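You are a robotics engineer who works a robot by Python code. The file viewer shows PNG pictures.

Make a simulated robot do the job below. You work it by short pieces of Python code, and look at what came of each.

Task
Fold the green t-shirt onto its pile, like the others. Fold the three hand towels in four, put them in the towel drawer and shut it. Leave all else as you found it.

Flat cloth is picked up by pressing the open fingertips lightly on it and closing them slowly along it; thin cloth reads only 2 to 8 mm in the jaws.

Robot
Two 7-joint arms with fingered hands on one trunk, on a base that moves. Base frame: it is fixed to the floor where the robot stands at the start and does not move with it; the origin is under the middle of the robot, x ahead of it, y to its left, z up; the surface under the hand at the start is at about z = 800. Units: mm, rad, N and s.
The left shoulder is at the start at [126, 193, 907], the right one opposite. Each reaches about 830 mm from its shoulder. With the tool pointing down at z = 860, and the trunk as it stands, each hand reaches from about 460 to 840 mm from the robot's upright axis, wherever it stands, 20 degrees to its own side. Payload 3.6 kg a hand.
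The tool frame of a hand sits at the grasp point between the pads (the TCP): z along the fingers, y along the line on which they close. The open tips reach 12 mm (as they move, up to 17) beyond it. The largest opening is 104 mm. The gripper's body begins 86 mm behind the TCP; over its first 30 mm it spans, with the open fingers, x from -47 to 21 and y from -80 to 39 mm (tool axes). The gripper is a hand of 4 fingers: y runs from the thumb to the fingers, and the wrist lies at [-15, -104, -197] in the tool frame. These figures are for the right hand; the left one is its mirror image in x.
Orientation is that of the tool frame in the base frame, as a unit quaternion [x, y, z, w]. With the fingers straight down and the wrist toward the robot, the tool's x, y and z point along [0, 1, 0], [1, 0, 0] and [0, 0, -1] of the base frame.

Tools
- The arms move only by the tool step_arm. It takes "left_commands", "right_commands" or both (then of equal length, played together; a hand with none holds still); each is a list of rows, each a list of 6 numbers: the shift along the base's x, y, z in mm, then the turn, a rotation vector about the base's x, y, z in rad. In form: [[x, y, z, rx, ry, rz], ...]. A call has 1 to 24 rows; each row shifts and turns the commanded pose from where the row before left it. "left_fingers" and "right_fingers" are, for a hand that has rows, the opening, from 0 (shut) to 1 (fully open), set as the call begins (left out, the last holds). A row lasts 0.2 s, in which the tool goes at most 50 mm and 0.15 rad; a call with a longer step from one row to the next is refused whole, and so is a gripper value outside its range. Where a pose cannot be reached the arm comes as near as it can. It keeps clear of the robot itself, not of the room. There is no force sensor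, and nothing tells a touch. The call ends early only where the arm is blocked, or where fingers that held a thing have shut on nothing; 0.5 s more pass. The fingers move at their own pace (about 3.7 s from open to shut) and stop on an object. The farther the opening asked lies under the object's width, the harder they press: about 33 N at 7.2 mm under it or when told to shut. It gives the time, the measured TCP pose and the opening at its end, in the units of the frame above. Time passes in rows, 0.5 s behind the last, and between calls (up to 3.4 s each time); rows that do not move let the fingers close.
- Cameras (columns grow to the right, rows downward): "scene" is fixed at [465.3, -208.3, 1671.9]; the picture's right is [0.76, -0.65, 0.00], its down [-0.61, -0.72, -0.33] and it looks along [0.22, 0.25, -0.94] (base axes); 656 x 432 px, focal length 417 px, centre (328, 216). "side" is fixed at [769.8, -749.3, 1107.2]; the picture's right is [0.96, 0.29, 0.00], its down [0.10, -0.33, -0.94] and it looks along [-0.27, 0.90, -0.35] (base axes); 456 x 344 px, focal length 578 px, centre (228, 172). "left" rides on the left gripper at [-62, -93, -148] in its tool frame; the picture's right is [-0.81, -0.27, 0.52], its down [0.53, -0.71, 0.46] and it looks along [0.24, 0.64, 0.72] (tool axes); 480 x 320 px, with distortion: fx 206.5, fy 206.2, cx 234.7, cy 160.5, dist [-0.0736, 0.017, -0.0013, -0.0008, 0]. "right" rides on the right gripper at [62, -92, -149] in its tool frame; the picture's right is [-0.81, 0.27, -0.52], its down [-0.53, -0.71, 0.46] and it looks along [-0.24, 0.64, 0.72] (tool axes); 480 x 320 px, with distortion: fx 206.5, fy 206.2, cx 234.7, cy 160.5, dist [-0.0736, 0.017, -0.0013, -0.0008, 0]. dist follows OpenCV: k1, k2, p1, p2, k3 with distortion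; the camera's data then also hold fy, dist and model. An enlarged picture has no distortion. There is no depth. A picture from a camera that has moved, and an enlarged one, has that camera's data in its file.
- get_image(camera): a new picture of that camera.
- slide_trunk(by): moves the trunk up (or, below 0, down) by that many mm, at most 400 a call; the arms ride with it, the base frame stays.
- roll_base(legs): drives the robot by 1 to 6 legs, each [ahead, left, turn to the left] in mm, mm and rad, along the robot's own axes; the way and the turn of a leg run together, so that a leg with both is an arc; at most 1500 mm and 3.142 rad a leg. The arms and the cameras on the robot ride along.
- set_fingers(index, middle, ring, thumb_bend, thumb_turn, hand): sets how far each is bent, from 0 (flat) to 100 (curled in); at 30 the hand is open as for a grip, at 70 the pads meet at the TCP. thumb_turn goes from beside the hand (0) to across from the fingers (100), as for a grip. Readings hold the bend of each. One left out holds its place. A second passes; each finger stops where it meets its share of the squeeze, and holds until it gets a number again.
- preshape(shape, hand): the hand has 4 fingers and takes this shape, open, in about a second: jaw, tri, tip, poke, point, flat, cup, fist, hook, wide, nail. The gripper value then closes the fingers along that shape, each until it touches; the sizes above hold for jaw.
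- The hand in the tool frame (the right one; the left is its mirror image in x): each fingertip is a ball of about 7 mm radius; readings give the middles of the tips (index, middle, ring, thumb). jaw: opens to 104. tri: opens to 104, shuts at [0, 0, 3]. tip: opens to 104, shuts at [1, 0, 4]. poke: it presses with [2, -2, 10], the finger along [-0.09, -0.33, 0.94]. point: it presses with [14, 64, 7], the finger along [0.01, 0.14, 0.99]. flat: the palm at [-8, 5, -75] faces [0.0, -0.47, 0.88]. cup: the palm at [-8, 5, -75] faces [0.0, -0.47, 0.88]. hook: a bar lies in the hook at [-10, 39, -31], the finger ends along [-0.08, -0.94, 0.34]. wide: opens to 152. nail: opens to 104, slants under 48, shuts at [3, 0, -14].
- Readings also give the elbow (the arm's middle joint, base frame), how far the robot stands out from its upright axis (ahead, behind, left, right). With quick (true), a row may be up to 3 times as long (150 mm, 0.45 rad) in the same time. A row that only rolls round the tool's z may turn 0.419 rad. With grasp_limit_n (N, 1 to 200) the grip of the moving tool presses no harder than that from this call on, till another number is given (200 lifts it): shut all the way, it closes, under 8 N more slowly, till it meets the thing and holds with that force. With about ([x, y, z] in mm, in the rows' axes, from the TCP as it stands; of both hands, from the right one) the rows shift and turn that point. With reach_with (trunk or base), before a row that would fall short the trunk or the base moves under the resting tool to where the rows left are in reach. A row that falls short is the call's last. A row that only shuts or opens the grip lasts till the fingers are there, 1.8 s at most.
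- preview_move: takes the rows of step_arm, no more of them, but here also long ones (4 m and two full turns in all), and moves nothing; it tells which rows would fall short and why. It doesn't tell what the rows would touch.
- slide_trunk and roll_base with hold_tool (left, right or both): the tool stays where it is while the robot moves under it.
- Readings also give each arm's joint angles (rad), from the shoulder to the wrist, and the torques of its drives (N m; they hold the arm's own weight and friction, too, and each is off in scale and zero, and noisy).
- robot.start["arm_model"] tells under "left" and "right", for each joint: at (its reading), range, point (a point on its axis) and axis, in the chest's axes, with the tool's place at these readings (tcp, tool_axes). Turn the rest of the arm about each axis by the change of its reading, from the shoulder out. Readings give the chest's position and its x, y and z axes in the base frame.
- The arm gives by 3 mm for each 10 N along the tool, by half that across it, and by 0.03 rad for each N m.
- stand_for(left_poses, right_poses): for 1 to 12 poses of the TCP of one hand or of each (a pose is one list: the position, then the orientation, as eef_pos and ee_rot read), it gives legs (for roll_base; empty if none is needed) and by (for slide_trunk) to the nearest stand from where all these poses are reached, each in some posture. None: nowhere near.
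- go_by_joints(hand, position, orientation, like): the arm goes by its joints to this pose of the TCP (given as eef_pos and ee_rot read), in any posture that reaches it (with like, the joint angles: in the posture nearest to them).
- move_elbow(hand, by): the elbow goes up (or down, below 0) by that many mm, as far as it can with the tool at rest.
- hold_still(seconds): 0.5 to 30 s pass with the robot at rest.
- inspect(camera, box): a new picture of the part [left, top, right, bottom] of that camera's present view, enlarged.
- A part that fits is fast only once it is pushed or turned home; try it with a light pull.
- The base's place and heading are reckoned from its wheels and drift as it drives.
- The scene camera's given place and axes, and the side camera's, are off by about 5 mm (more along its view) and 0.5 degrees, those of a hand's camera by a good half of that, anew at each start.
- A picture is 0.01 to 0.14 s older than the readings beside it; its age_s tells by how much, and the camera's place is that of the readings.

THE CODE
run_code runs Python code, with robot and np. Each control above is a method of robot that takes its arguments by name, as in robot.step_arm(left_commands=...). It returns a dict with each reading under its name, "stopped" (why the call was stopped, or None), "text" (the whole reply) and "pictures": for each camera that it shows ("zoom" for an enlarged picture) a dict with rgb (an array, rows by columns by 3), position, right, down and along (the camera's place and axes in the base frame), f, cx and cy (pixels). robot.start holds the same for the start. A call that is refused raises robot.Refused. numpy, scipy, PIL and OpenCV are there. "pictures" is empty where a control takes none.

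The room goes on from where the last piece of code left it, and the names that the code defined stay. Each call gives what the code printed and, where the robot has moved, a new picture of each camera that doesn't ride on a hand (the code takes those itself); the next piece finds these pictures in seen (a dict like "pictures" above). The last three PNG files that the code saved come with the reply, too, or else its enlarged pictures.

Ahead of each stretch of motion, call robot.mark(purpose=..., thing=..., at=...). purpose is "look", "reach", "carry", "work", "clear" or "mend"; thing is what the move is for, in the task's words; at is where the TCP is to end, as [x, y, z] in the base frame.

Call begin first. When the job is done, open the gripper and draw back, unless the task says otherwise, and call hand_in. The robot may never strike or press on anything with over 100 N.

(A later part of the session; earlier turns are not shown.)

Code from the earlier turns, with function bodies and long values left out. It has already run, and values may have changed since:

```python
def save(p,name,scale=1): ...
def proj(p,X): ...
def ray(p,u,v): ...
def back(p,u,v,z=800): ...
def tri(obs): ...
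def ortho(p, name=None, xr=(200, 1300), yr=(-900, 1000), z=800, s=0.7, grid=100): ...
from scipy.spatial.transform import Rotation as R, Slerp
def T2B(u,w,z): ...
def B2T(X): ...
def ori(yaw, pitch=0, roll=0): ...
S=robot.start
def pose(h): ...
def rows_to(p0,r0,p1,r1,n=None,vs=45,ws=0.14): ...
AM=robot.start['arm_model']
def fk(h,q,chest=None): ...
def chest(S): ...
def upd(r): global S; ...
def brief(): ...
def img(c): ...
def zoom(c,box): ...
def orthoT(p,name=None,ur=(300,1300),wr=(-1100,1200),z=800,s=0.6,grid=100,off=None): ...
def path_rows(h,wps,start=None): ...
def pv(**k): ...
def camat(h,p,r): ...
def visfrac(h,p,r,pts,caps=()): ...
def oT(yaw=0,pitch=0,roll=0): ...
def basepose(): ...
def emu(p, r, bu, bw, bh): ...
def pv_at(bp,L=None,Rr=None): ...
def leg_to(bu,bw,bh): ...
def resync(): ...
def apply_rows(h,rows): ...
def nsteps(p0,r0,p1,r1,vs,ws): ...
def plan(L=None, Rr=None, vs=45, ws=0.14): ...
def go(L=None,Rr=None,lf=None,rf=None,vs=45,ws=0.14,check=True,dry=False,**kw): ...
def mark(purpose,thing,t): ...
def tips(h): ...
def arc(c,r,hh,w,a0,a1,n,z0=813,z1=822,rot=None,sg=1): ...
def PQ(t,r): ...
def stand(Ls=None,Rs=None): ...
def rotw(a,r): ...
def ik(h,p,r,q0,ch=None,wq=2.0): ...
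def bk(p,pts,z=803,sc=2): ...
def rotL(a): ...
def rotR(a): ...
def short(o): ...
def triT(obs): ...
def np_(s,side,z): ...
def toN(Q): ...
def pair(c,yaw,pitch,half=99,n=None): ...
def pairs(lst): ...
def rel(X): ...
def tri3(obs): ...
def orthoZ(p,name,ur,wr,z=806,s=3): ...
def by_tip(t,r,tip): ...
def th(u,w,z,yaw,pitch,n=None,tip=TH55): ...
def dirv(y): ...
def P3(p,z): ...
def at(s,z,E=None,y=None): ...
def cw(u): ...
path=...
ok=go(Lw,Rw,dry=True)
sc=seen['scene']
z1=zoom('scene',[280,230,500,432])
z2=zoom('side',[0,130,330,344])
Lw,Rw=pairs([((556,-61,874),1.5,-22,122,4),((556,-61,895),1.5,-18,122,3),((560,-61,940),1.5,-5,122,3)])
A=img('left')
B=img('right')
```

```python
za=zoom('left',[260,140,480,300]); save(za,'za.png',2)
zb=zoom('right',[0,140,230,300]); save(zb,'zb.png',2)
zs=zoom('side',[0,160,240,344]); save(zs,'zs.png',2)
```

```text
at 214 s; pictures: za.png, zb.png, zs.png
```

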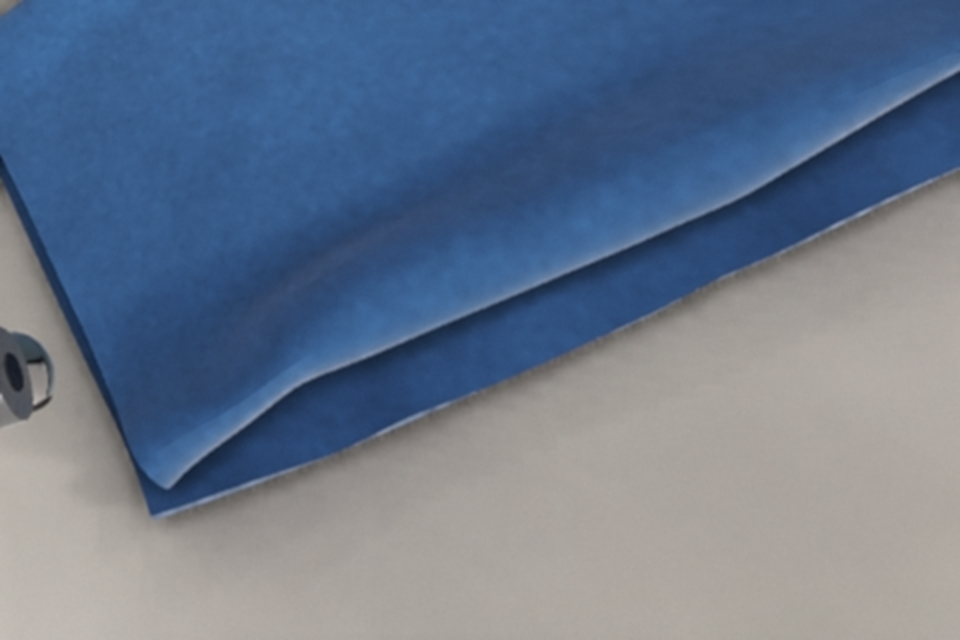

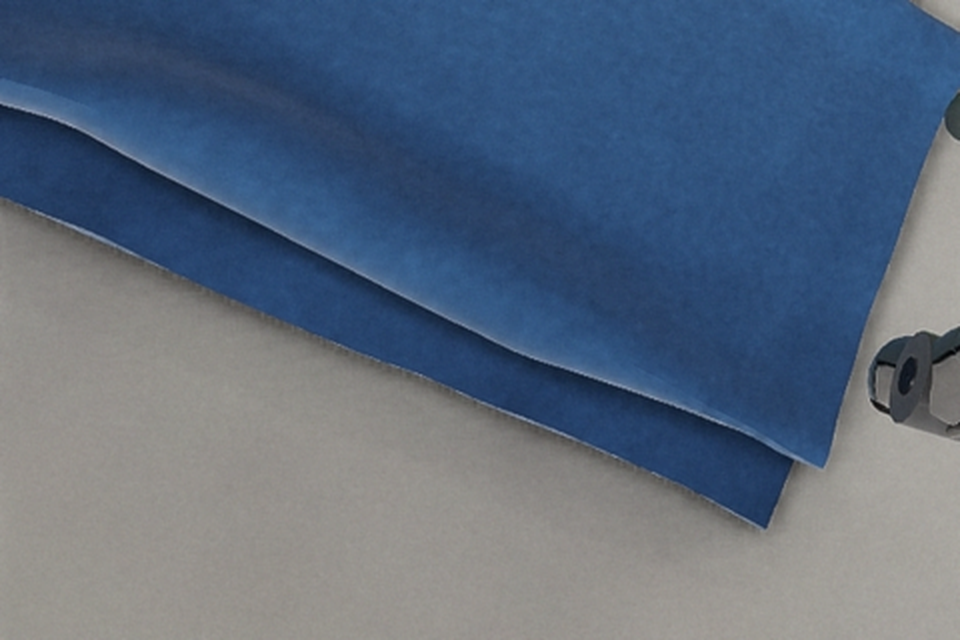

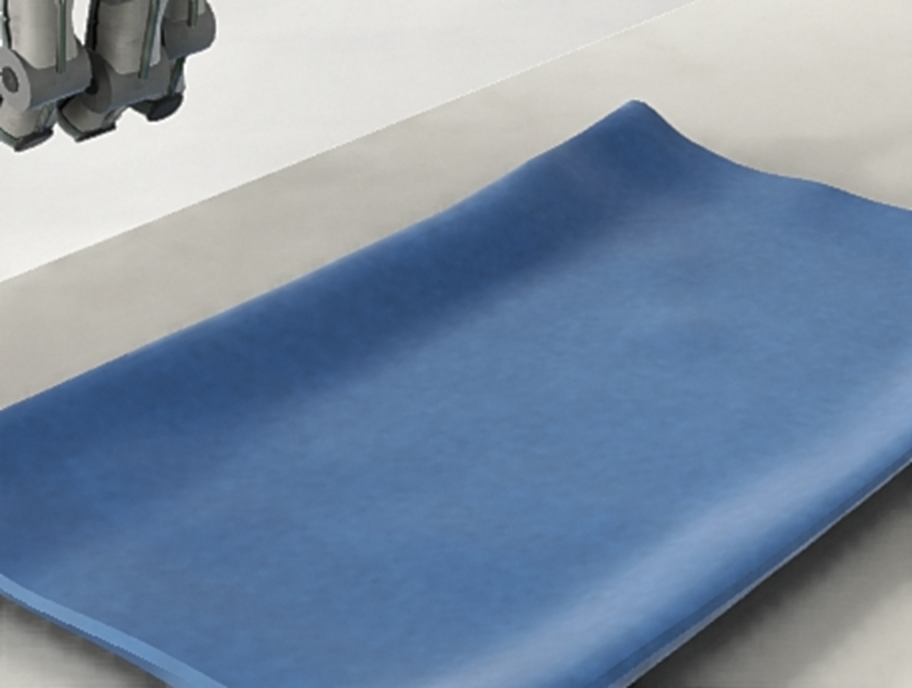

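```python
print('TL',tri3([(A,573,538,2),(zs,635,100,2)]))
for z in (805,812,820,828):
    print(z,'TL',bk(A,[(573,538)],z)[0],'kinkL',bk(A,[(645,482)],z)[0],'TR',bk(B,[(398,527)],z)[0],'kinkR',bk(B,[(250,468)],z)[0])
print('BL',bk(A,[(567,551)],805),'BR',bk(B,[(370,556)],805))
print('nose L',tri3([(B,155,95,2),(seen['scene'],390,267,1),(seen['side'],305,228,1)]),'nose R',tri3([(A,775,93,2),(seen['scene'],459,411,1)]))
orthoT(A,'oa.png',ur=(440,780),wr=(-260,140),s=2,grid=50,z=812)
orthoT(B,'ob.png',ur=(440,780),wr=(-260,140),s=2,grid=50,z=812)
```

```text
TL (array([498. ,  72.8, 825.6]), array([2.2, 2.2]))
805 TL [501.   80.5 805. ] kinkL [514.   22.8 805. ] TR [ 523.5 -223.   805. ] kinkR [ 514.3 -120.   805. ]
812 TL [500.5  78.5 812. ] kinkL [513.1  22.2 812. ] TR [ 522.5 -220.6  812. ] kinkR [ 513.5 -120.1  812. ]
820 TL [499.9  76.2 820. ] kinkL [512.2  21.5 820. ] TR [ 521.4 -217.8  820. ] kinkR [ 512.6 -120.1  820. ]
828 TL [499.3  73.9 828. ] kinkL [511.3  20.8 828. ] TR [ 520.2 -215.1  828. ] kinkR [ 511.7 -120.2  828. ]
BL [[495.3  87.6 805. ]] BR [[ 500.4 -213.3  805. ]]
nose L (array([695.1,  87.6, 820.5]), array([5. , 2. , 6.6])) nose R (array([ 705.5, -203.8,  826. ]), array([2.4, 2.4]))
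at 214 s; pictures: oa.png, ob.png
```

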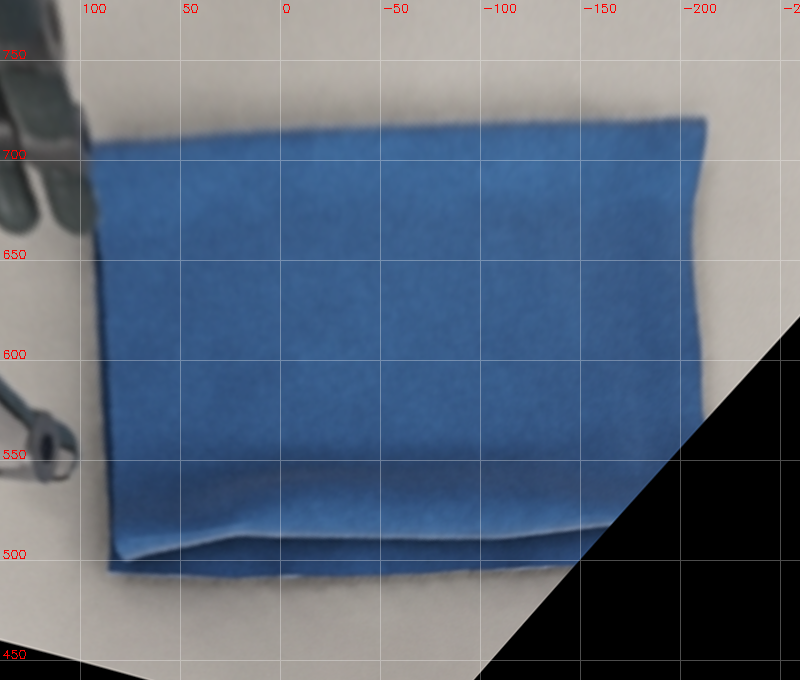

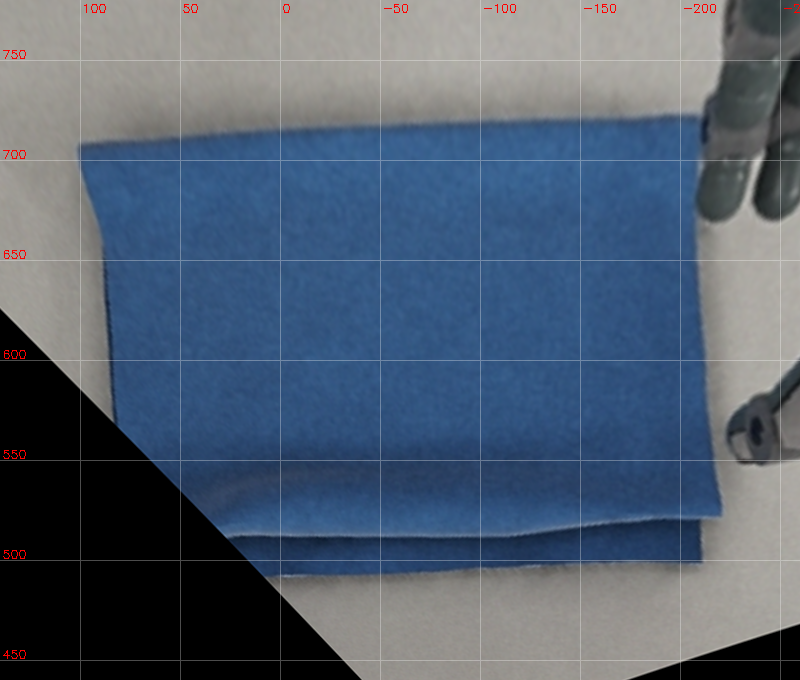

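```python
za=zoom('left',[265,225,350,285]); save(za,'za.png',2)
zb=zoom('right',[130,225,215,285]); save(zb,'zb.png',2)
zs=zoom('side',[120,165,230,245]); save(zs,'zs.png',2)
print(B2T(np.array(A['position'])),B2T(np.array(B['position'])))
```

```text
[ 479.74689173   -3.33614698 1096.6       ] [ 481.43331256 -122.22624743 1097.2       ]
at 214 s; pictures: za.png, zb.png, zs.png
```

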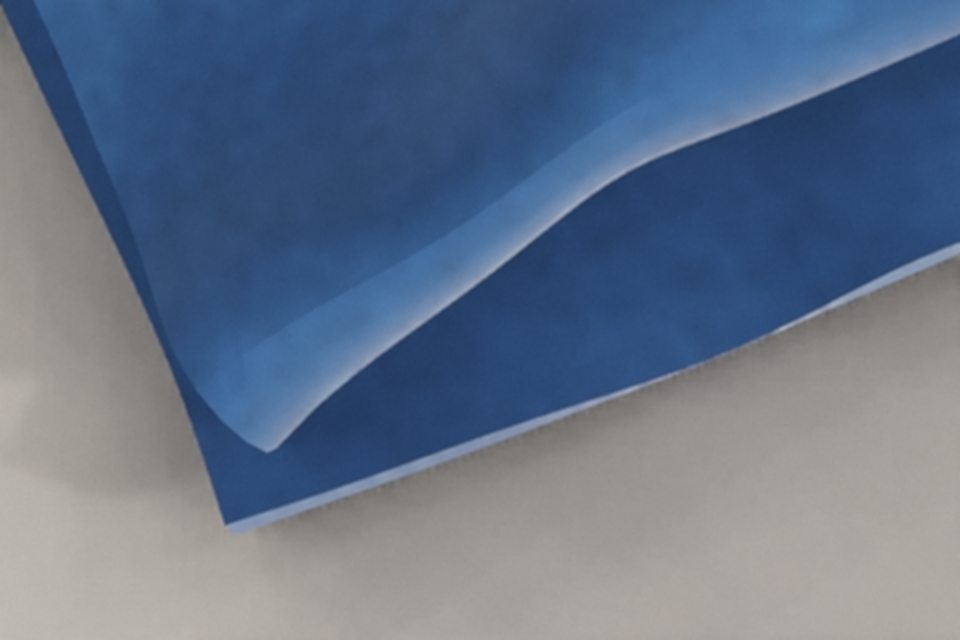

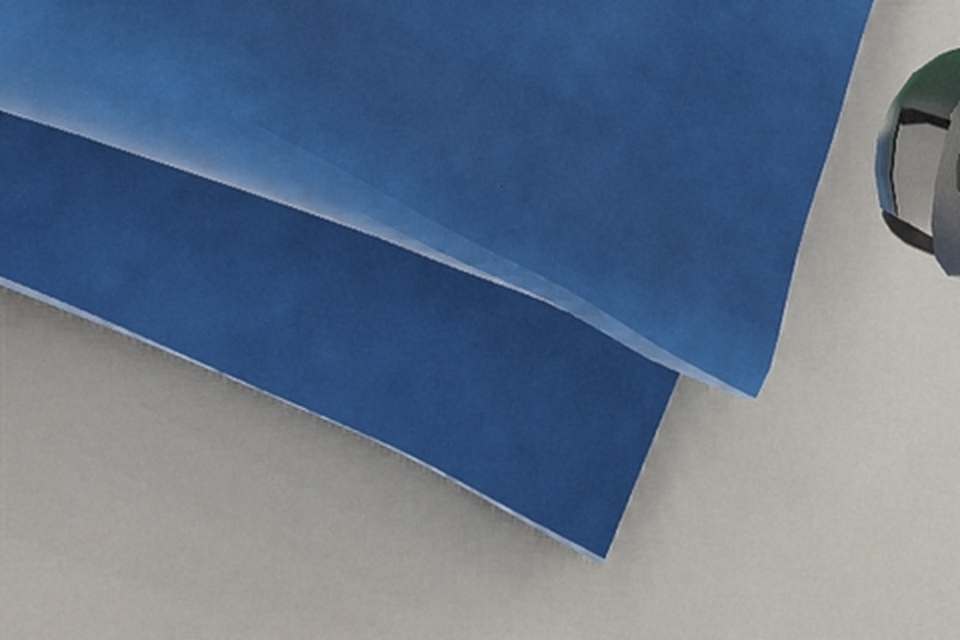

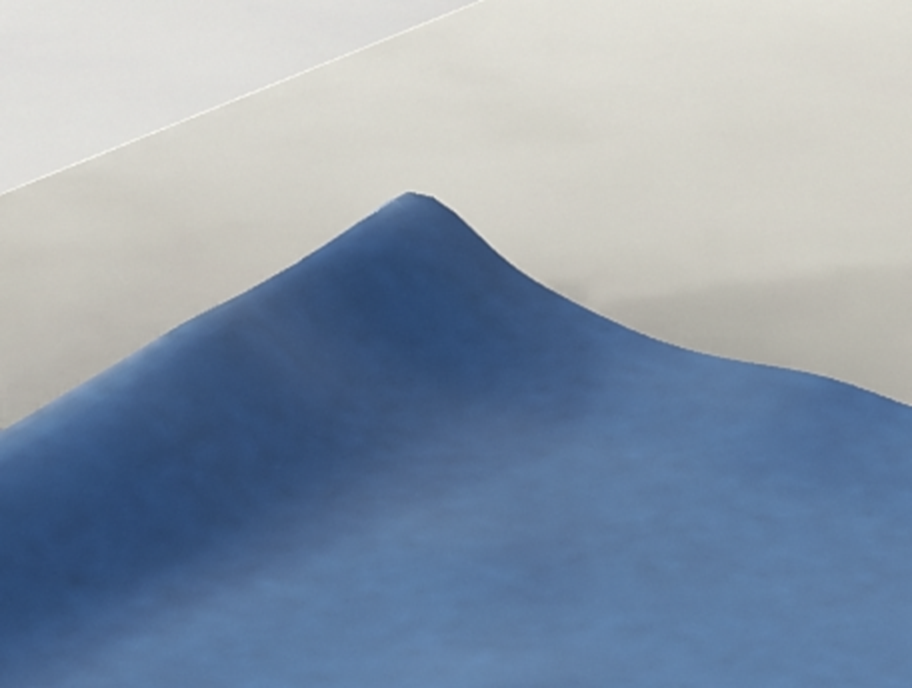

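```python
for h in ('left','right'):
    print([ (j['range']) for j in robot.start['arm_model'][h]['joints']] if 'joints' in robot.start['arm_model'][h] else robot.start['arm_model'][h])
    p,r=pose(h); print(h,[np.round(r.inv().apply(T2B(*t)-p),1) for t in tips(h)])
```

```text
{'at': [2.68292, 0.85085, -1.23761, 1.93103, 1.43972, -1.74411, 1.03725], 'range': [[-1.15192, 2.96706], [-0.40143, 2.56563], [-2.56563, 2.56563], [0.03491, 2.51327], [-2.86234, 2.86234], [-2.00713, 2.00713], [-3.00197, 3.00197]], 'point': [[20.0, 124.6, 0.0], [20.0, 192.6, 0.0], [47.3, 263.0, 55.3], [111.7, 409.0, 207.2], [112.2, 345.0, 279.6], [96.0, 178.9, 382.1], [150.1, 178.8, 372.4]], 'axis': [[0.0, -1.0, 0.0], [-0.8967, 0.0, 0.4427], [-0.2919, -0.7519, -0.5912], [0.9562, -0.2156, -0.1979], [0.0829, 0.8481, -0.5233], [-0.1532, -0.508, -0.8476], [-0.9842, 0.0019, 0.1768]], 'slides': [False, False, False, False, False, False, False], 'tcp': [306.6, 163.5, 308.4], 'tool_axes': [[0.002, 1.0, 0.0004], [0.7335, -0.0017, 0.6797], [0.6797, -0.0011, -0.7335]]}
left [array([-6.3, 34.1,  3.5]), array([10.9, 34.8,  4.3]), array([27. , 35.6,  1.5]), array([  0.5, -35.6,   2.8])]
{'at': [2.73545, 1.23901, -1.09729, 2.25619, -1.46503, 1.81584, -2.13105], 'range': [[-1.15192, 2.96706], [-0.40143, 2.56563], [-2.56563, 2.56563], [0.03491, 2.51327], [-2.86234, 2.86234], [-2.00713, 2.00713], [-3.00197, 3.00197]], 'point': [[20.0, -124.6, 0.0], [20.0, -192.6, 0.0], [32.0, -281.1, 28.0], [57.6, -479.1, 121.2], [45.3, -419.3, 196.1], [16.2, -258.1, 303.5], [70.3, -258.1, 293.8]], 'axis': [[0.0, -1.0, 0.0], [0.9187, 0.0, -0.395], [0.1287, -0.9455, 0.2993], [-0.9879, -0.1485, -0.0445], [-0.1484, 0.8229, 0.5484], [-0.1488, 0.5296, -0.8351], [0.9845, -0.0003, -0.1756]], 'slides': [False, False, False, False, False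, False, False], 'tcp': [226.9, -243.3, 230.0], 'tool_axes': [[-0.0001, 1.0, -0.0021], [0.7327, 0.0015, 0.6805], [0.6805, -0.0014, -0.7327]]}
right [array([ 5.5, 34.8,  3.9]), array([-10.9,  34.4,   4.5]), array([-26.9,  35.7,  -0.2]), array([  0.5, -35.9,   2.9])]
at 214 s; pictures: none, as the robot has not moved
```

```python
def tilt_out(h,deg): return deg if h=='left' else -deg
# sign check of roll: top of the left hand should lean to the left
r=oT(0,0,7); print('roll +7: wrist side',B2T(r.apply([0,0,-100])))
```

```text
roll +7: wrist side [ 4.64200193e-16 -1.21869343e+01  9.92546152e+01]
at 214 s; pictures: none, as the robot has not moved
```

```python
from scipy.spatial.transform import Slerp
def post(bp,h,wps,q0=None,show=True,n=6):
    q=np.array(S[h+'_joint angles'] if q0 is None else q0,float); ch=chest(S)
    t,Rt,_,_=fk(h,q,ch); p0,r0=t,R.from_matrix(Rt); lo,hi=np.array(AM[h]['range']).T; out=[]
    for wp in wps:
        p1,r1=emu(T2B(*wp[0]),wp[1],*bp); sl=Slerp([0,1],R.concatenate([r0,r1])); worst=0
        for s in np.linspace(0,1,n+1)[1:]:
            q,e=ik(h,p0+(p1-p0)*s,r0*R.identity() if False else sl(s),q,ch); worst=max(worst,e)
        p0,r0=p1,r1; pts=fk(h,q,ch)[2]
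        out.append((worst,np.min(np.minimum(q-lo,hi-q)),pts[3][2]))
        if show: print('  ',h[0],np.round(wp[0]),'res %.1f'%worst,'q',np.round(q,2),'marg %.2f'%out[-1][1],'elbz %d'%pts[3][2])
    return out,q
def pairr(c,yaw,pitch,half,roll=7,n=None):
    l=np.array([-np.sin(np.radians(yaw)),np.cos(np.radians(yaw)),0]);c=np.array(c,float);ex=(n,) if n else ()
    return (tuple(c+half*l),oT(yaw,pitch,-roll))+ex,(tuple(c-half*l),oT(yaw,pitch,roll))+ex
def pairsr(lst):
    P_=[pairr(*x) for x in lst];return [p[0] for p in P_],[p[1] for p in P_]
Lw,Rw=pairsr([((610,-67,900),-86.7,0,70),((610,-67,815),-86.7,0,70),((610,-67,1020),-86.7,0,70),((640,300,1020),0,10,70),((480,300,835),0,25,70)])
for bp in [(8,-28,0),(30,200,-15),(60,250,-25),(120,300,-35),(200,330,-45)]:
    print(bp, short(pv_at(bp,[(T2B(*w[0]),w[1]) for w in Lw[:3]],[(T2B(*w[0]),w[1]) for w in Rw[:3]])))
    post(bp,'left',Lw[:3]);post(bp,'right',Rw[:3])
```

```text
(8, -28, 0) ['left :row 1, 2, 3 (row 1: the arm is stretched; short by 21.0 mm and 0.175 rad; no clear posture reaches the last po', 'right:row 3 (row 3: the arm would meet the other arm; short by 169.0 mm and 0.0 rad; another posture of the arm reac']
   l [680. -63. 900.] res 23.9 q [ 2.07 -0.11 -1.18  0.2   1.81 -1.38 -1.23] marg 0.16 elbz 1101
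   l [680. -63. 815.] res 29.2 q [ 1.93 -0.11 -1.14  0.19  1.74 -1.26 -1.31] marg 0.16 elbz 1059
   l [ 680.  -63. 1020.] res 29.6 q [ 2.25 -0.11 -1.01  0.19  1.69 -1.53 -1.11] marg 0.16 elbz 1161
   r [540. -71. 900.] res 0.0 q [ 2.22  0.15 -1.74  1.49  1.37 -2.01  2.84] marg 0.00 elbz 1133
   r [540. -71. 815.] res 0.0 q [ 2.08  0.12 -1.84  1.43  1.27 -1.89  2.87] marg 0.12 elbz 1087
   r [ 540.  -71. 1020.] res 0.0 q [ 2.56  0.12 -1.82  1.43  1.66 -2.01  2.72] marg 0.00 elbz 1234
(30, 200, -15) ['left :row 1, 2, 3 (row 1: the arm is stretched; short by 31.0 mm and 0.157 rad; no clear posture reaches the last po']
   l [680. -63. 900.] res 28.0 q [ 2.06 -0.18 -1.17  0.2   1.73 -1.17 -0.95] marg 0.16 elbz 1099
   l [680. -63. 815.] res 33.7 q [ 1.92 -0.18 -1.11  0.19  1.65 -1.05 -1.03] marg 0.16 elbz 1057
   l [ 680.  -63. 1020.] res 33.2 q [ 2.24 -0.18 -0.99  0.19  1.59 -1.32 -0.84] marg 0.16 elbz 1159
   r [540. -71. 900.] res 0.0 q [ 2.07  0.46 -1.55  1.69  1.01 -2.01  2.41] marg 0.00 elbz 1093
   r [540. -71. 815.] res 0.0 q [ 1.94  0.44 -1.63  1.64  0.89 -1.88  2.46] marg 0.13 elbz 1052
   r [ 540.  -71. 1020.] res 0.0 q [ 2.44  0.44 -1.65  1.64  1.32 -2.01  2.35] marg 0.00 elbz 1196
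(60, 250, -25) ['left :row 1, 2, 3 (row 1: the arm is stretched; short by 6.0 mm and 0.035 rad; no clear posture reaches the last pos']
   l [680. -63. 900.] res 5.0 q [ 2.07 -0.08 -1.19  0.2   1.74 -1.21 -0.86] marg 0.17 elbz 1100
   l [680. -63. 815.] res 10.6 q [ 1.92 -0.09 -1.17  0.19  1.72 -1.08 -0.95] marg 0.16 elbz 1057
   l [ 680.  -63. 1020.] res 10.7 q [ 2.26 -0.09 -1.13  0.19  1.71 -1.36 -0.76] marg 0.16 elbz 1162
   r [540. -71. 900.] res 0.0 q [ 2.    0.38 -1.45  1.67  0.88 -2.01  2.24] marg 0.00 elbz 1073
   r [540. -71. 815.] res 0.0 q [ 1.87  0.37 -1.54  1.62  0.77 -1.87  2.3 ] marg 0.13 elbz 1031
   r [ 540.  -71. 1020.] res 0.0 q [ 2.36  0.37 -1.55  1.61  1.21 -2.01  2.21] marg 0.00 elbz 1179
(120, 300, -35) ['ok']
   l [680. -63. 900.] res 0.0 q [ 1.99  0.34 -1.31  0.97  1.65 -1.08 -0.33] marg 0.74 elbz 1073
   l [680. -63. 815.] res 0.0 q [ 1.85  0.3  -1.33  0.88  1.64 -0.96 -0.43] marg 0.70 elbz 1032
   l [ 680.  -63. 1020.] res 0.0 q [ 2.19  0.29 -1.27  0.88  1.72 -1.27 -0.29] marg 0.69 elbz 1137
   r [540. -71. 900.] res 0.0 q [ 1.95  0.37 -1.4   1.76  0.81 -2.    2.13] marg 0.01 elbz 1059
   r [540. -71. 815.] res 0.0 q [ 1.82  0.37 -1.5   1.71  0.69 -1.86  2.19] marg 0.14 elbz 1019
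   r [ 540.  -71. 1020.] res 0.0 q [ 2.31  0.37 -1.46  1.7   1.14 -2.01  2.12] marg 0.00 elbz 1166
(200, 330, -45) ['ok']
   l [680. -63. 900.] res 0.0 q [ 2.    0.62 -1.42  1.45  1.51 -0.98  0.11] marg 0.96 elbz 1079
   l [680. -63. 815.] res 0.0 q [ 1.87  0.59 -1.47  1.39  1.45 -0.83  0.07] marg 1.00 elbz 1040
   l [ 680.  -63. 1020.] res 0.0 q [ 2.2   0.58 -1.35  1.38  1.64 -1.19  0.12] marg 0.76 elbz 1136
   r [540. -71. 900.] res 0.0 q [ 1.94  0.39 -1.41  1.92  0.81 -1.99  2.1 ] marg 0.02 elbz 1057
   r [540. -71. 815.] res 0.0 q [ 1.81  0.4  -1.53  1.87  0.66 -1.85  2.15] marg 0.16 elbz 1016
   r [ 540.  -71. 1020.] res 0.0 q [ 2.29  0.39 -1.41  1.86  1.15 -2.01  2.08] marg 0.00 elbz 1160
at 214 s; pictures: scene, side
```

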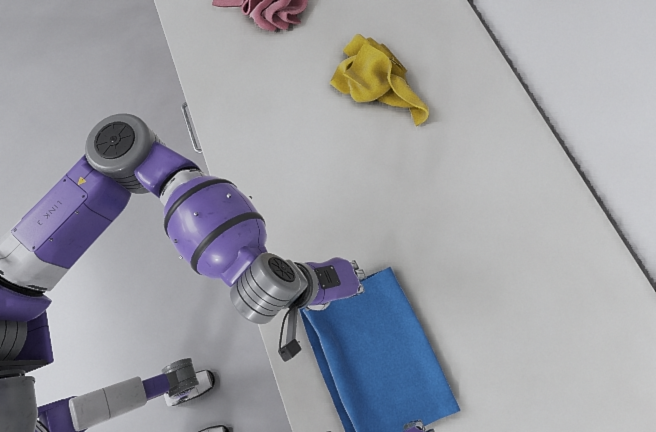

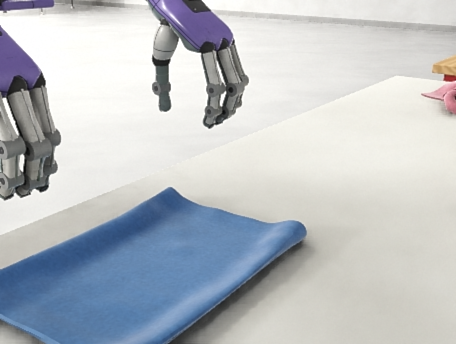

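```python
Lw,Rw=pairsr([((610,-67,900),-86.7,0,72,6),((610,-67,815),-86.7,0,72,6),((610,-67,1010),-80,8,72,6)])
for bp in [(200,330,-55),(200,300,-55),(220,360,-55),(200,370,-50),(170,330,-50)]:
    print(bp, short(pv_at(bp,[(T2B(*w[0]),w[1]) for w in Lw[:3]],[(T2B(*w[0]),w[1]) for w in Rw[:3]])))
    post(bp,'left',Lw[:3]);post(bp,'right',Rw[:3])
print(S['stands out'])
```

```text
(200, 330, -55) ['ok']
   l [682. -63. 900.] res 0.0 q [ 2.02  0.91 -1.46  1.63  1.49 -0.94  0.2 ] marg 0.89 elbz 1088
   l [682. -63. 815.] res 0.0 q [ 1.87  0.88 -1.52  1.57  1.4  -0.78  0.18] marg 0.94 elbz 1055
   l [ 681.  -54. 1010.] res 0.0 q [ 2.17  1.   -1.37  1.78  1.45 -1.02  0.42] marg 0.73 elbz 1122
   r [538. -71. 900.] res 0.0 q [ 1.97  0.16 -1.44  1.76  0.8  -1.92  2.01] marg 0.08 elbz 1062
   r [538. -71. 815.] res 0.0 q [ 1.84  0.17 -1.57  1.7   0.67 -1.79  2.06] marg 0.21 elbz 1020
   r [ 539.  -80. 1010.] res 0.0 q [ 2.17  0.17 -1.36  1.81  0.86 -2.    1.85] marg 0.01 elbz 1127
(200, 300, -55) ['ok']
   l [682. -63. 900.] res 0.0 q [ 2.02  1.   -1.47  1.73  1.49 -0.93  0.21] marg 0.78 elbz 1091
   l [682. -63. 815.] res 0.0 q [ 1.88  0.98 -1.54  1.68  1.39 -0.76  0.2 ] marg 0.83 elbz 1060
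   l [ 681.  -54. 1010.] res 0.0 q [ 2.17  1.1  -1.37  1.87  1.47 -1.02  0.42] marg 0.64 elbz 1122
   r [538. -71. 900.] res 0.0 q [ 1.96  0.11 -1.45  1.79  0.81 -1.98  2.08] marg 0.03 elbz 1059
   r [538. -71. 815.] res 0.0 q [ 1.84  0.12 -1.59  1.74  0.67 -1.85  2.13] marg 0.16 elbz 1017
   r [ 539.  -80. 1010.] res 0.0 q [ 2.23  0.12 -1.41  1.84  0.94 -2.01  1.97] marg 0.00 elbz 1144
(220, 360, -55) ['ok']
   l [682. -63. 900.] res 0.0 q [ 2.02  0.81 -1.46  1.58  1.45 -0.95  0.26] marg 0.94 elbz 1087
   l [682. -63. 815.] res 0.0 q [ 1.88  0.78 -1.52  1.52  1.36 -0.79  0.24] marg 0.99 elbz 1051
   l [ 681.  -54. 1010.] res 0.0 q [ 2.17  0.9  -1.38  1.74  1.39 -1.03  0.48] marg 0.77 elbz 1123
   r [538. -71. 900.] res 0.0 q [ 1.97  0.26 -1.44  1.8   0.8  -1.89  1.96] marg 0.12 elbz 1062
   r [538. -71. 815.] res 0.0 q [ 1.84  0.26 -1.55  1.74  0.66 -1.76  2.01] marg 0.25 elbz 1020
   r [ 539.  -80. 1010.] res 0.0 q [ 2.16  0.27 -1.35  1.85  0.86 -1.96  1.81] marg 0.05 elbz 1126
(200, 370, -50) ['ok']
   l [682. -63. 900.] res 0.0 q [ 2.01  0.63 -1.42  1.37  1.5  -0.97  0.12] marg 0.95 elbz 1081
   l [682. -63. 815.] res 0.0 q [ 1.87  0.6  -1.47  1.31  1.44 -0.82  0.07] marg 1.00 elbz 1042
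   l [ 681.  -54. 1010.] res 0.0 q [ 2.16  0.73 -1.36  1.56  1.43 -1.02  0.36] marg 0.81 elbz 1121
   r [538. -71. 900.] res 0.0 q [ 1.97  0.34 -1.42  1.78  0.8  -1.88  1.95] marg 0.13 elbz 1063
   r [538. -71. 815.] res 0.0 q [ 1.84  0.34 -1.53  1.72  0.66 -1.75  2.01] marg 0.26 elbz 1022
   r [ 539.  -80. 1010.] res 0.0 q [ 2.16  0.35 -1.36  1.83  0.85 -1.95  1.8 ] marg 0.05 elbz 1125
(170, 330, -50) ['ok']
   l [682. -63. 900.] res 0.0 q [ 2.    0.75 -1.42  1.43  1.55 -0.98  0.03] marg 0.96 elbz 1082
   l [682. -63. 815.] res 0.0 q [ 1.86  0.73 -1.46  1.37  1.5  -0.82 -0.01] marg 1.11 elbz 1045
   l [ 681.  -54. 1010.] res 0.0 q [ 2.15  0.86 -1.34  1.6   1.5  -1.02  0.27] marg 0.82 elbz 1119
   r [538. -71. 900.] res 0.0 q [ 1.97  0.2  -1.44  1.7   0.8  -1.92  2.01] marg 0.09 elbz 1063
   r [538. -71. 815.] res 0.0 q [ 1.84  0.2  -1.55  1.65  0.67 -1.79  2.06] marg 0.22 elbz 1021
   r [ 539.  -80. 1010.] res 0.0 q [ 2.17  0.2  -1.37  1.75  0.85 -2.    1.86] marg 0.01 elbz 1128
[630.0, 280.0, 430.0, 470.0]
at 214 s; pictures: scene, side
```

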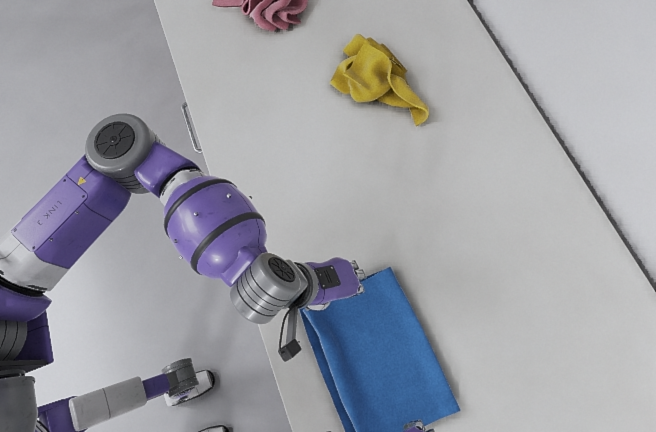

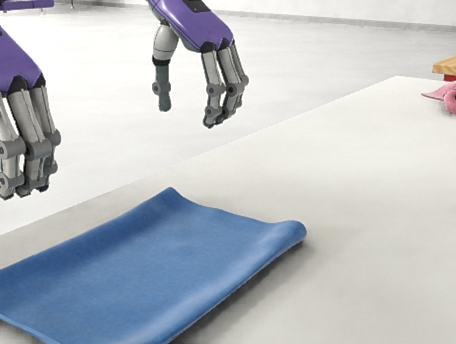

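```python
mark('reach','blue hand towel',(610,-67,900))
r=upd(robot.roll_base(legs=[leg_to(200,380,-50)])); print(r['stopped']); resync(); print(basepose())
Lw,Rw=pairsr([((610,-67,885),-86.7,0,72,6)])
go(Lw,Rw,lf=0.62,rf=0.62); brief()
A=img('left'); save(A,'l.png',2); B=img('right'); save(B,'r.png',2)
```

```text
None
(np.float64(200.21840900924775), np.float64(380.0849887772544), np.float64(-51.646766596222086))
left at [681.7 -63.3 885.5] err [-0.1 -0.5  0.5] ang 0.4 open 63.5
right at [537.7 -70.5 885. ] err [-0.4  0.7  0. ] ang 0.2 open 65.2
left T [681.7 -63.3 885.5] B [622.0, -286.2, 885.5] open 63.5 q [ 1.99  0.64 -1.44  1.37  1.48 -0.94  0.12] elb [ 695.  332. 1076.]
right T [537.7 -70.5 885. ] B [483.8, -245.1, 885.0] open 65.2 q [ 1.94  0.32 -1.44  1.75  0.75 -1.84  1.93] elb [ 231.  -82. 1054.]
base [314.9, 291.9, -1.24] chest [336.3, 231.8, 1120.0] [0.2768, -0.8005, -0.5316] trunk [-341.0, 195.0] out [720.0, 280.0, 430.0, 320.0] clock 219.8
at 220 s; pictures: scene, side, l.png, r.png
```

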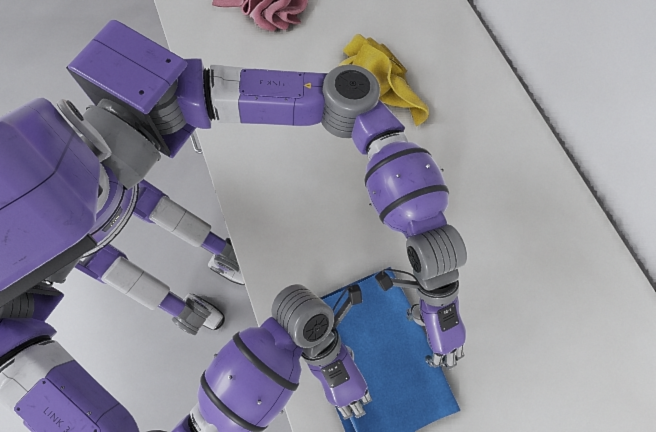

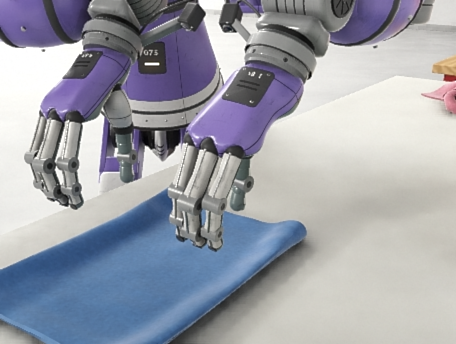

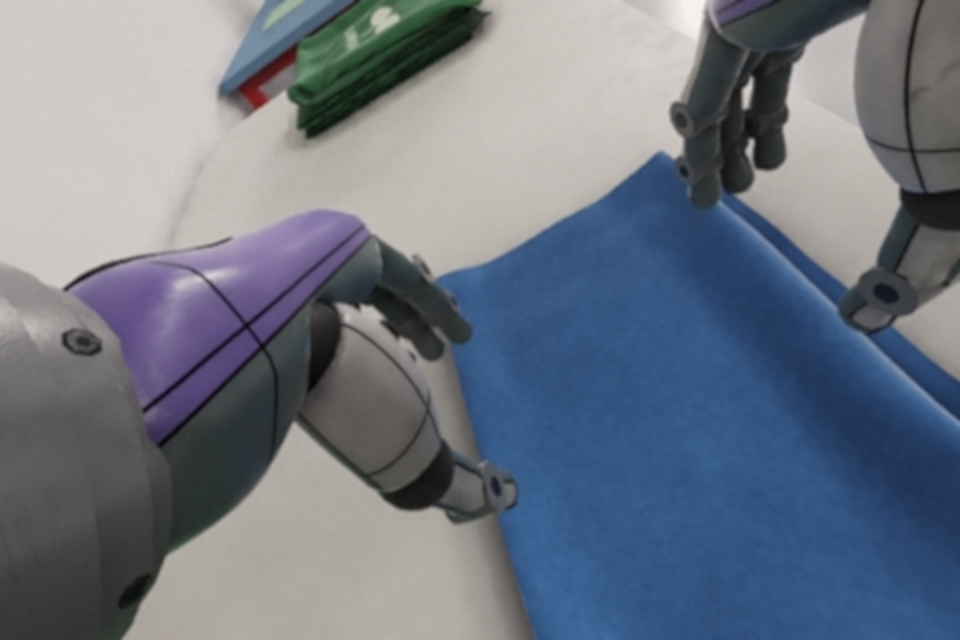

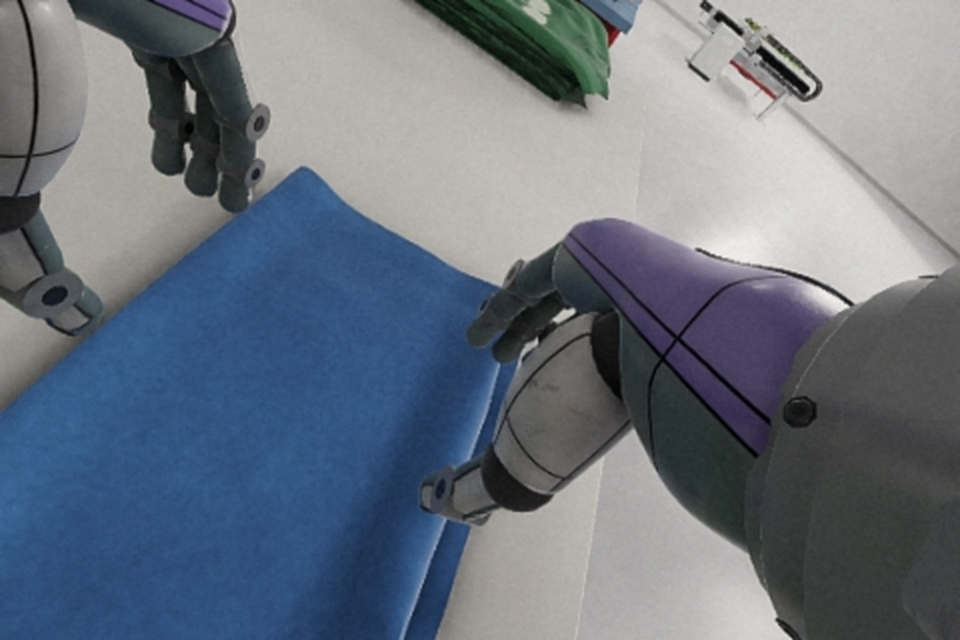

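```python
orthoT(A,'oa.png',ur=(440,780),wr=(-260,140),s=2,grid=50,z=812)
orthoT(B,'ob.png',ur=(440,780),wr=(-260,140),s=2,grid=50,z=812)
print('nose R end',triT([(A,441,277),(B,303,167)]))
print('TR',bk(A,[(660,153)],815))
print(np.round(tips('left')),np.round(tips('right')))
```

```text
nose R end (array([ 697.8, -201.8,  830.8]), array([1.3, 1.3]))
TR [[ 509.8 -227.5  815. ]]
[[ 677. -102.  882.]
 [ 695. -103.  881.]
 [ 710. -103.  882.]
 [ 679.  -23.  882.]] [[ 547. -108.  881.]
 [ 529. -110.  880.]
 [ 514. -112.  883.]
 [ 536.  -31.  882.]]
at 220 s; pictures: oa.png, ob.png
```

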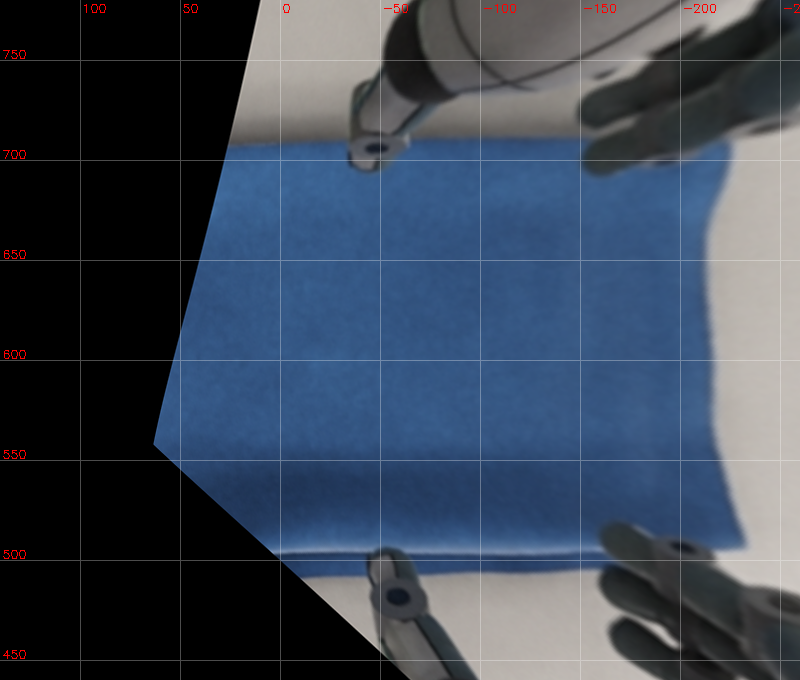

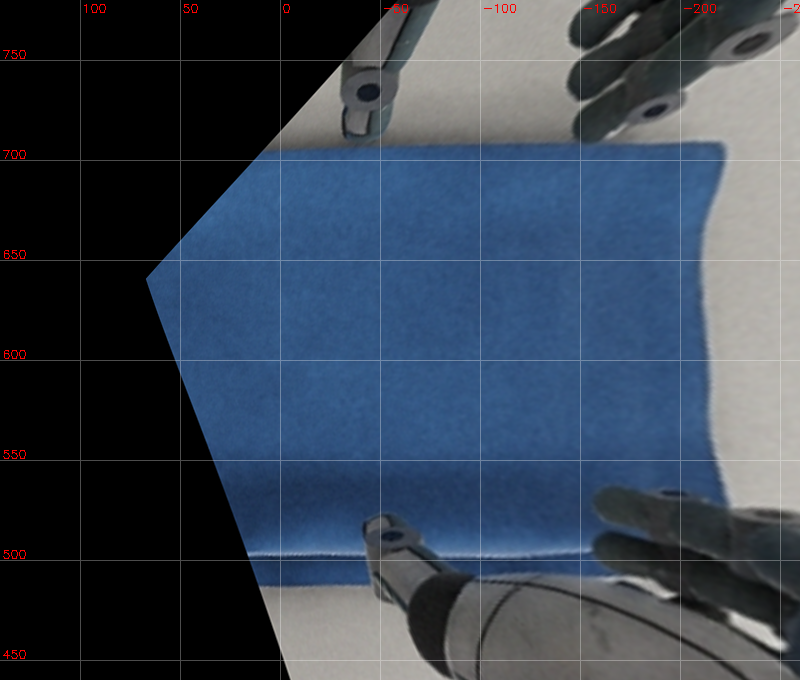

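```python
mark('reach','blue hand towel',(612,-70,816))
Lw,Rw=pairsr([((612,-70,840),-86.7,0,68,6,2),((612,-70,816),-86.7,0,68,6,3)])
go(Lw,Rw)
print(np.round(tips('left'),1),np.round(tips('right'),1))
A=img('left'); save(A,'l.png',2); B=img('right'); save(B,'r.png',2)
```

```text
left at [679.8 -66.4 818.5] err [-0.  -0.3  2.5] ang 0.5 open 63.5
right at [544.  -74.6 819.1] err [-0.1 -0.7  3.1] ang 0.4 open 65.5
[[ 675.7 -105.3  815.2]
 [ 692.5 -104.1  813.1]
 [ 708.4 -105.4  814.8]
 [ 677.4  -26.3  815.3]] [[ 553.2 -112.2  815.7]
 [ 535.4 -114.4  814.3]
 [ 519.9 -115.8  816.9]
 [ 541.7  -34.3  815.7]]
at 221 s; pictures: scene, side, l.png, r.png
```

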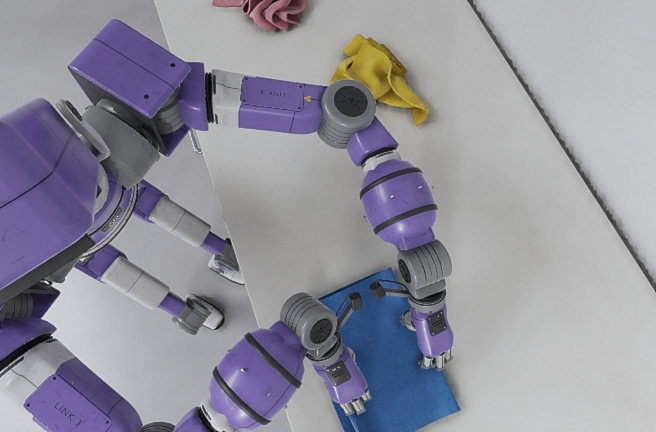

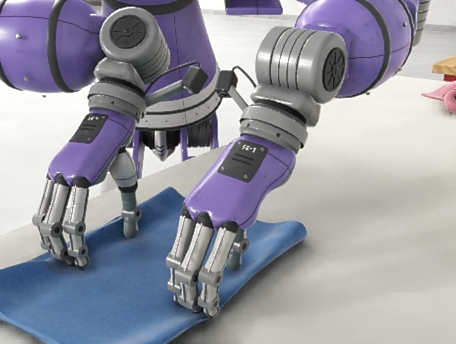

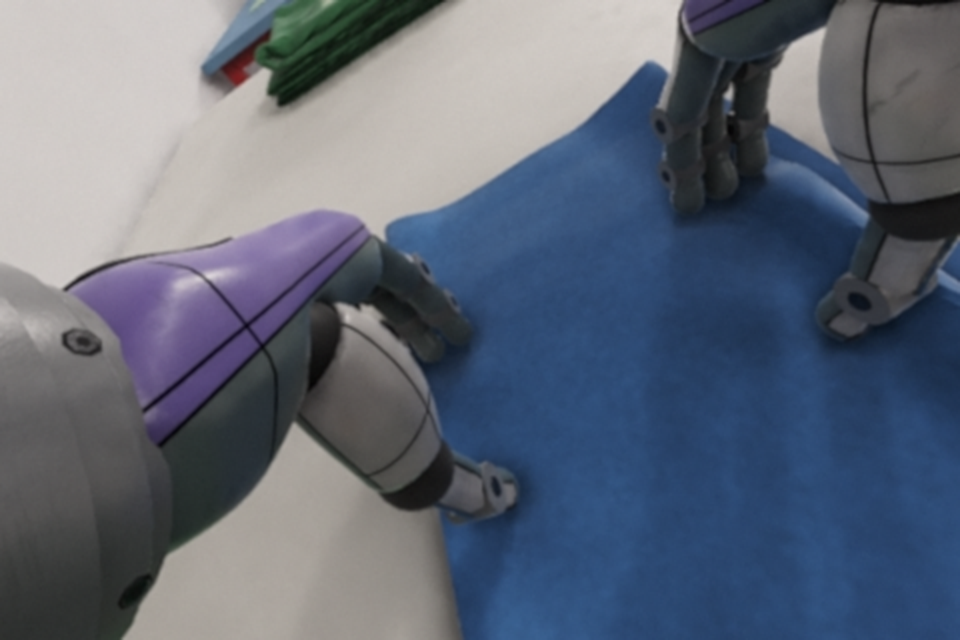

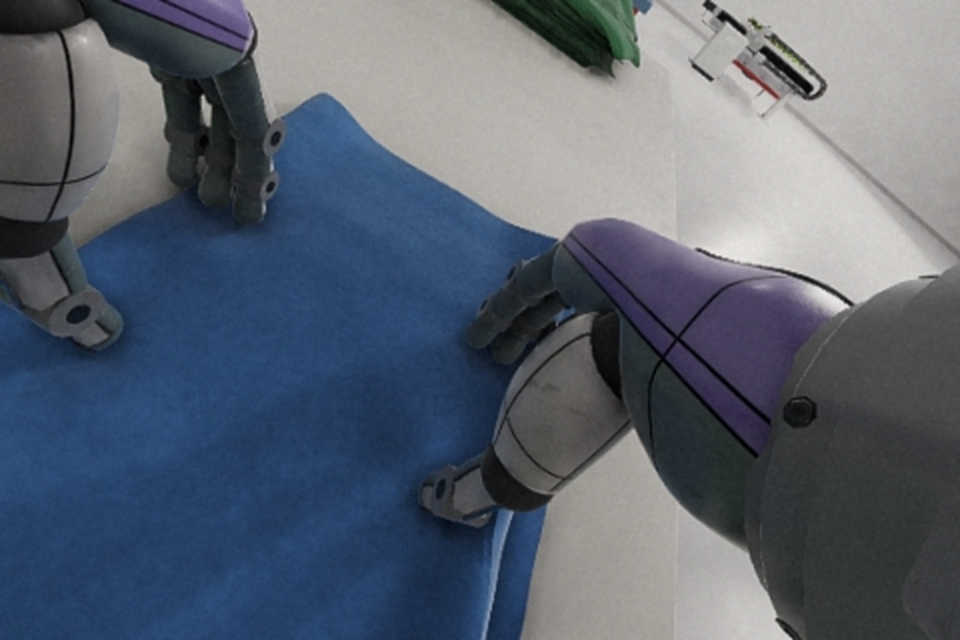

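```python
mark('work','blue hand towel',(612,-70,816))
Lw,Rw=pairsr([((612,-70,815.5),-86.7,1.7,68,6,1),((612,-70,815.5),-86.7,1.7,68,6,12)])
go(Lw,Rw,lf=0,rf=0)
def ttips(h):
    p,r=pose(h); return np.array([r.inv().apply(T2B(*t)-p) for t in tips(h)]).round(1)
print(ttips('left'),ttips('right'))
A=img('left'); save(A,'l.png',2); B=img('right'); save(B,'r.png',2)
```

```text
left at [679.3 -66.9 819.5] err [-0.6 -0.8  4. ] ang 0.3 open 1.8
right at [544.7 -74.2 820.1] err [ 0.6 -0.3  4.6] ang 0.3 open 0.2
[[ -4.7   1.    4.3]
 [ 10.9   3.5   4.5]
 [ 27.4  -0.1   1.2]
 [ -0.5 -19.7   3.6]] [[  6.9   3.4   4.1]
 [-12.8   3.7   2.3]
 [-27.    0.5   0.1]
 [ -0.1 -17.2   3.1]]
at 225 s; pictures: scene, side, l.png, r.png
```

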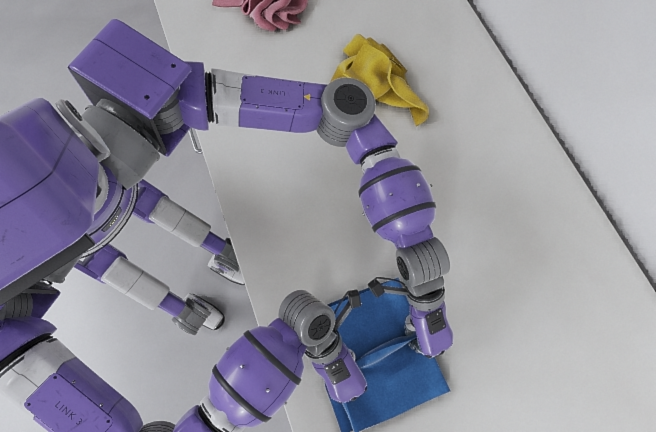

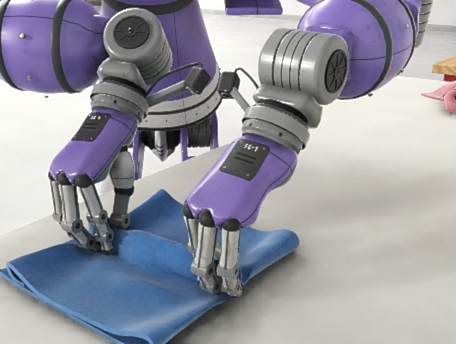

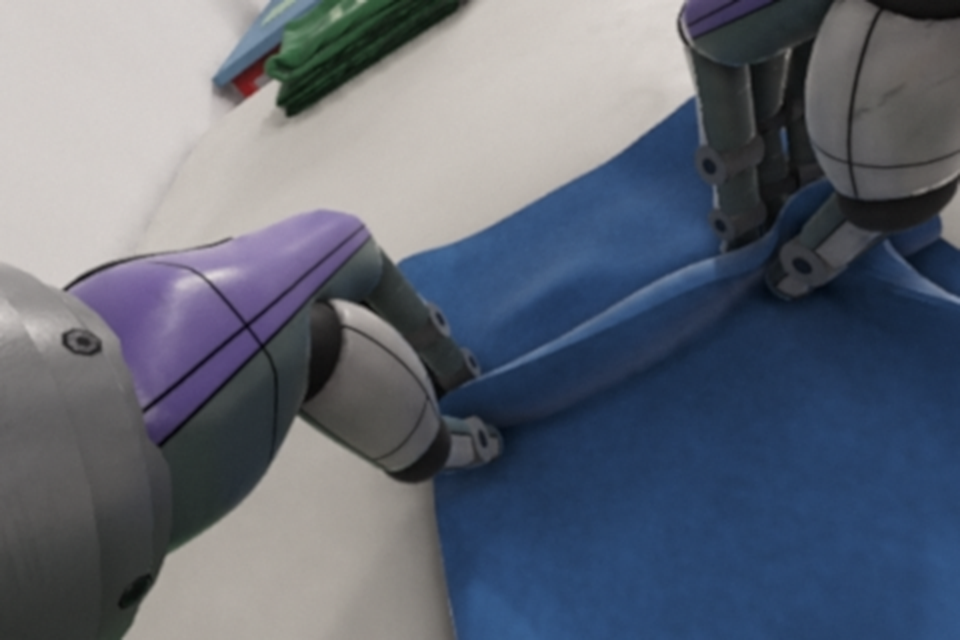

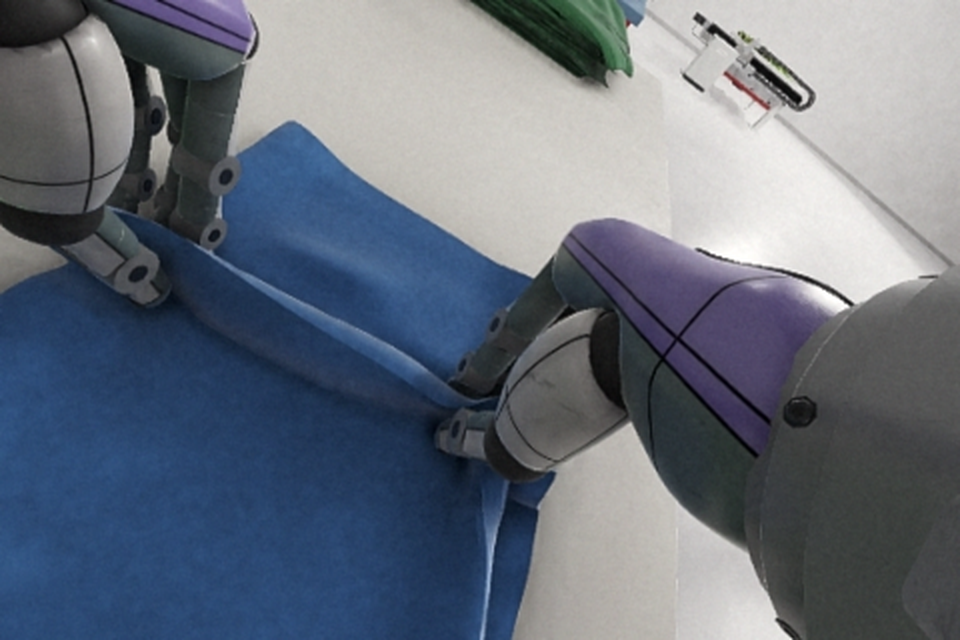

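```python
mark('work','blue hand towel',(612,-62,1005))
Lw,Rw=pairsr([((612,-70,840),-86.7,1.7,68,6,3),((612,-70,900),-86,3,68,6,3)])
go(Lw,Rw)
print(ttips('left'),ttips('right'))
A=img('left'); save(A,'l.png',2); B=img('right'); save(B,'r.png',2)
```

```text
left at [679.3 -65.7 900.8] err [-0.5 -0.4  0.8] ang 0.3 open 0.0
right at [543.7 -75.1 900.1] err [-0.5 -0.3  0.1] ang 0.2 open 0.0
[[ -6.2   0.5   3.7]
 [ 10.3   3.3   3.9]
 [ 27.2   0.7   1.4]
 [ -0.5 -16.7   3. ]] [[  6.8   4.5   4.3]
 [-11.4   3.1   5. ]
 [-26.   -0.1  -0. ]
 [  2.4 -15.5   3.8]]
at 226 s; pictures: scene, side, l.png, r.png
```

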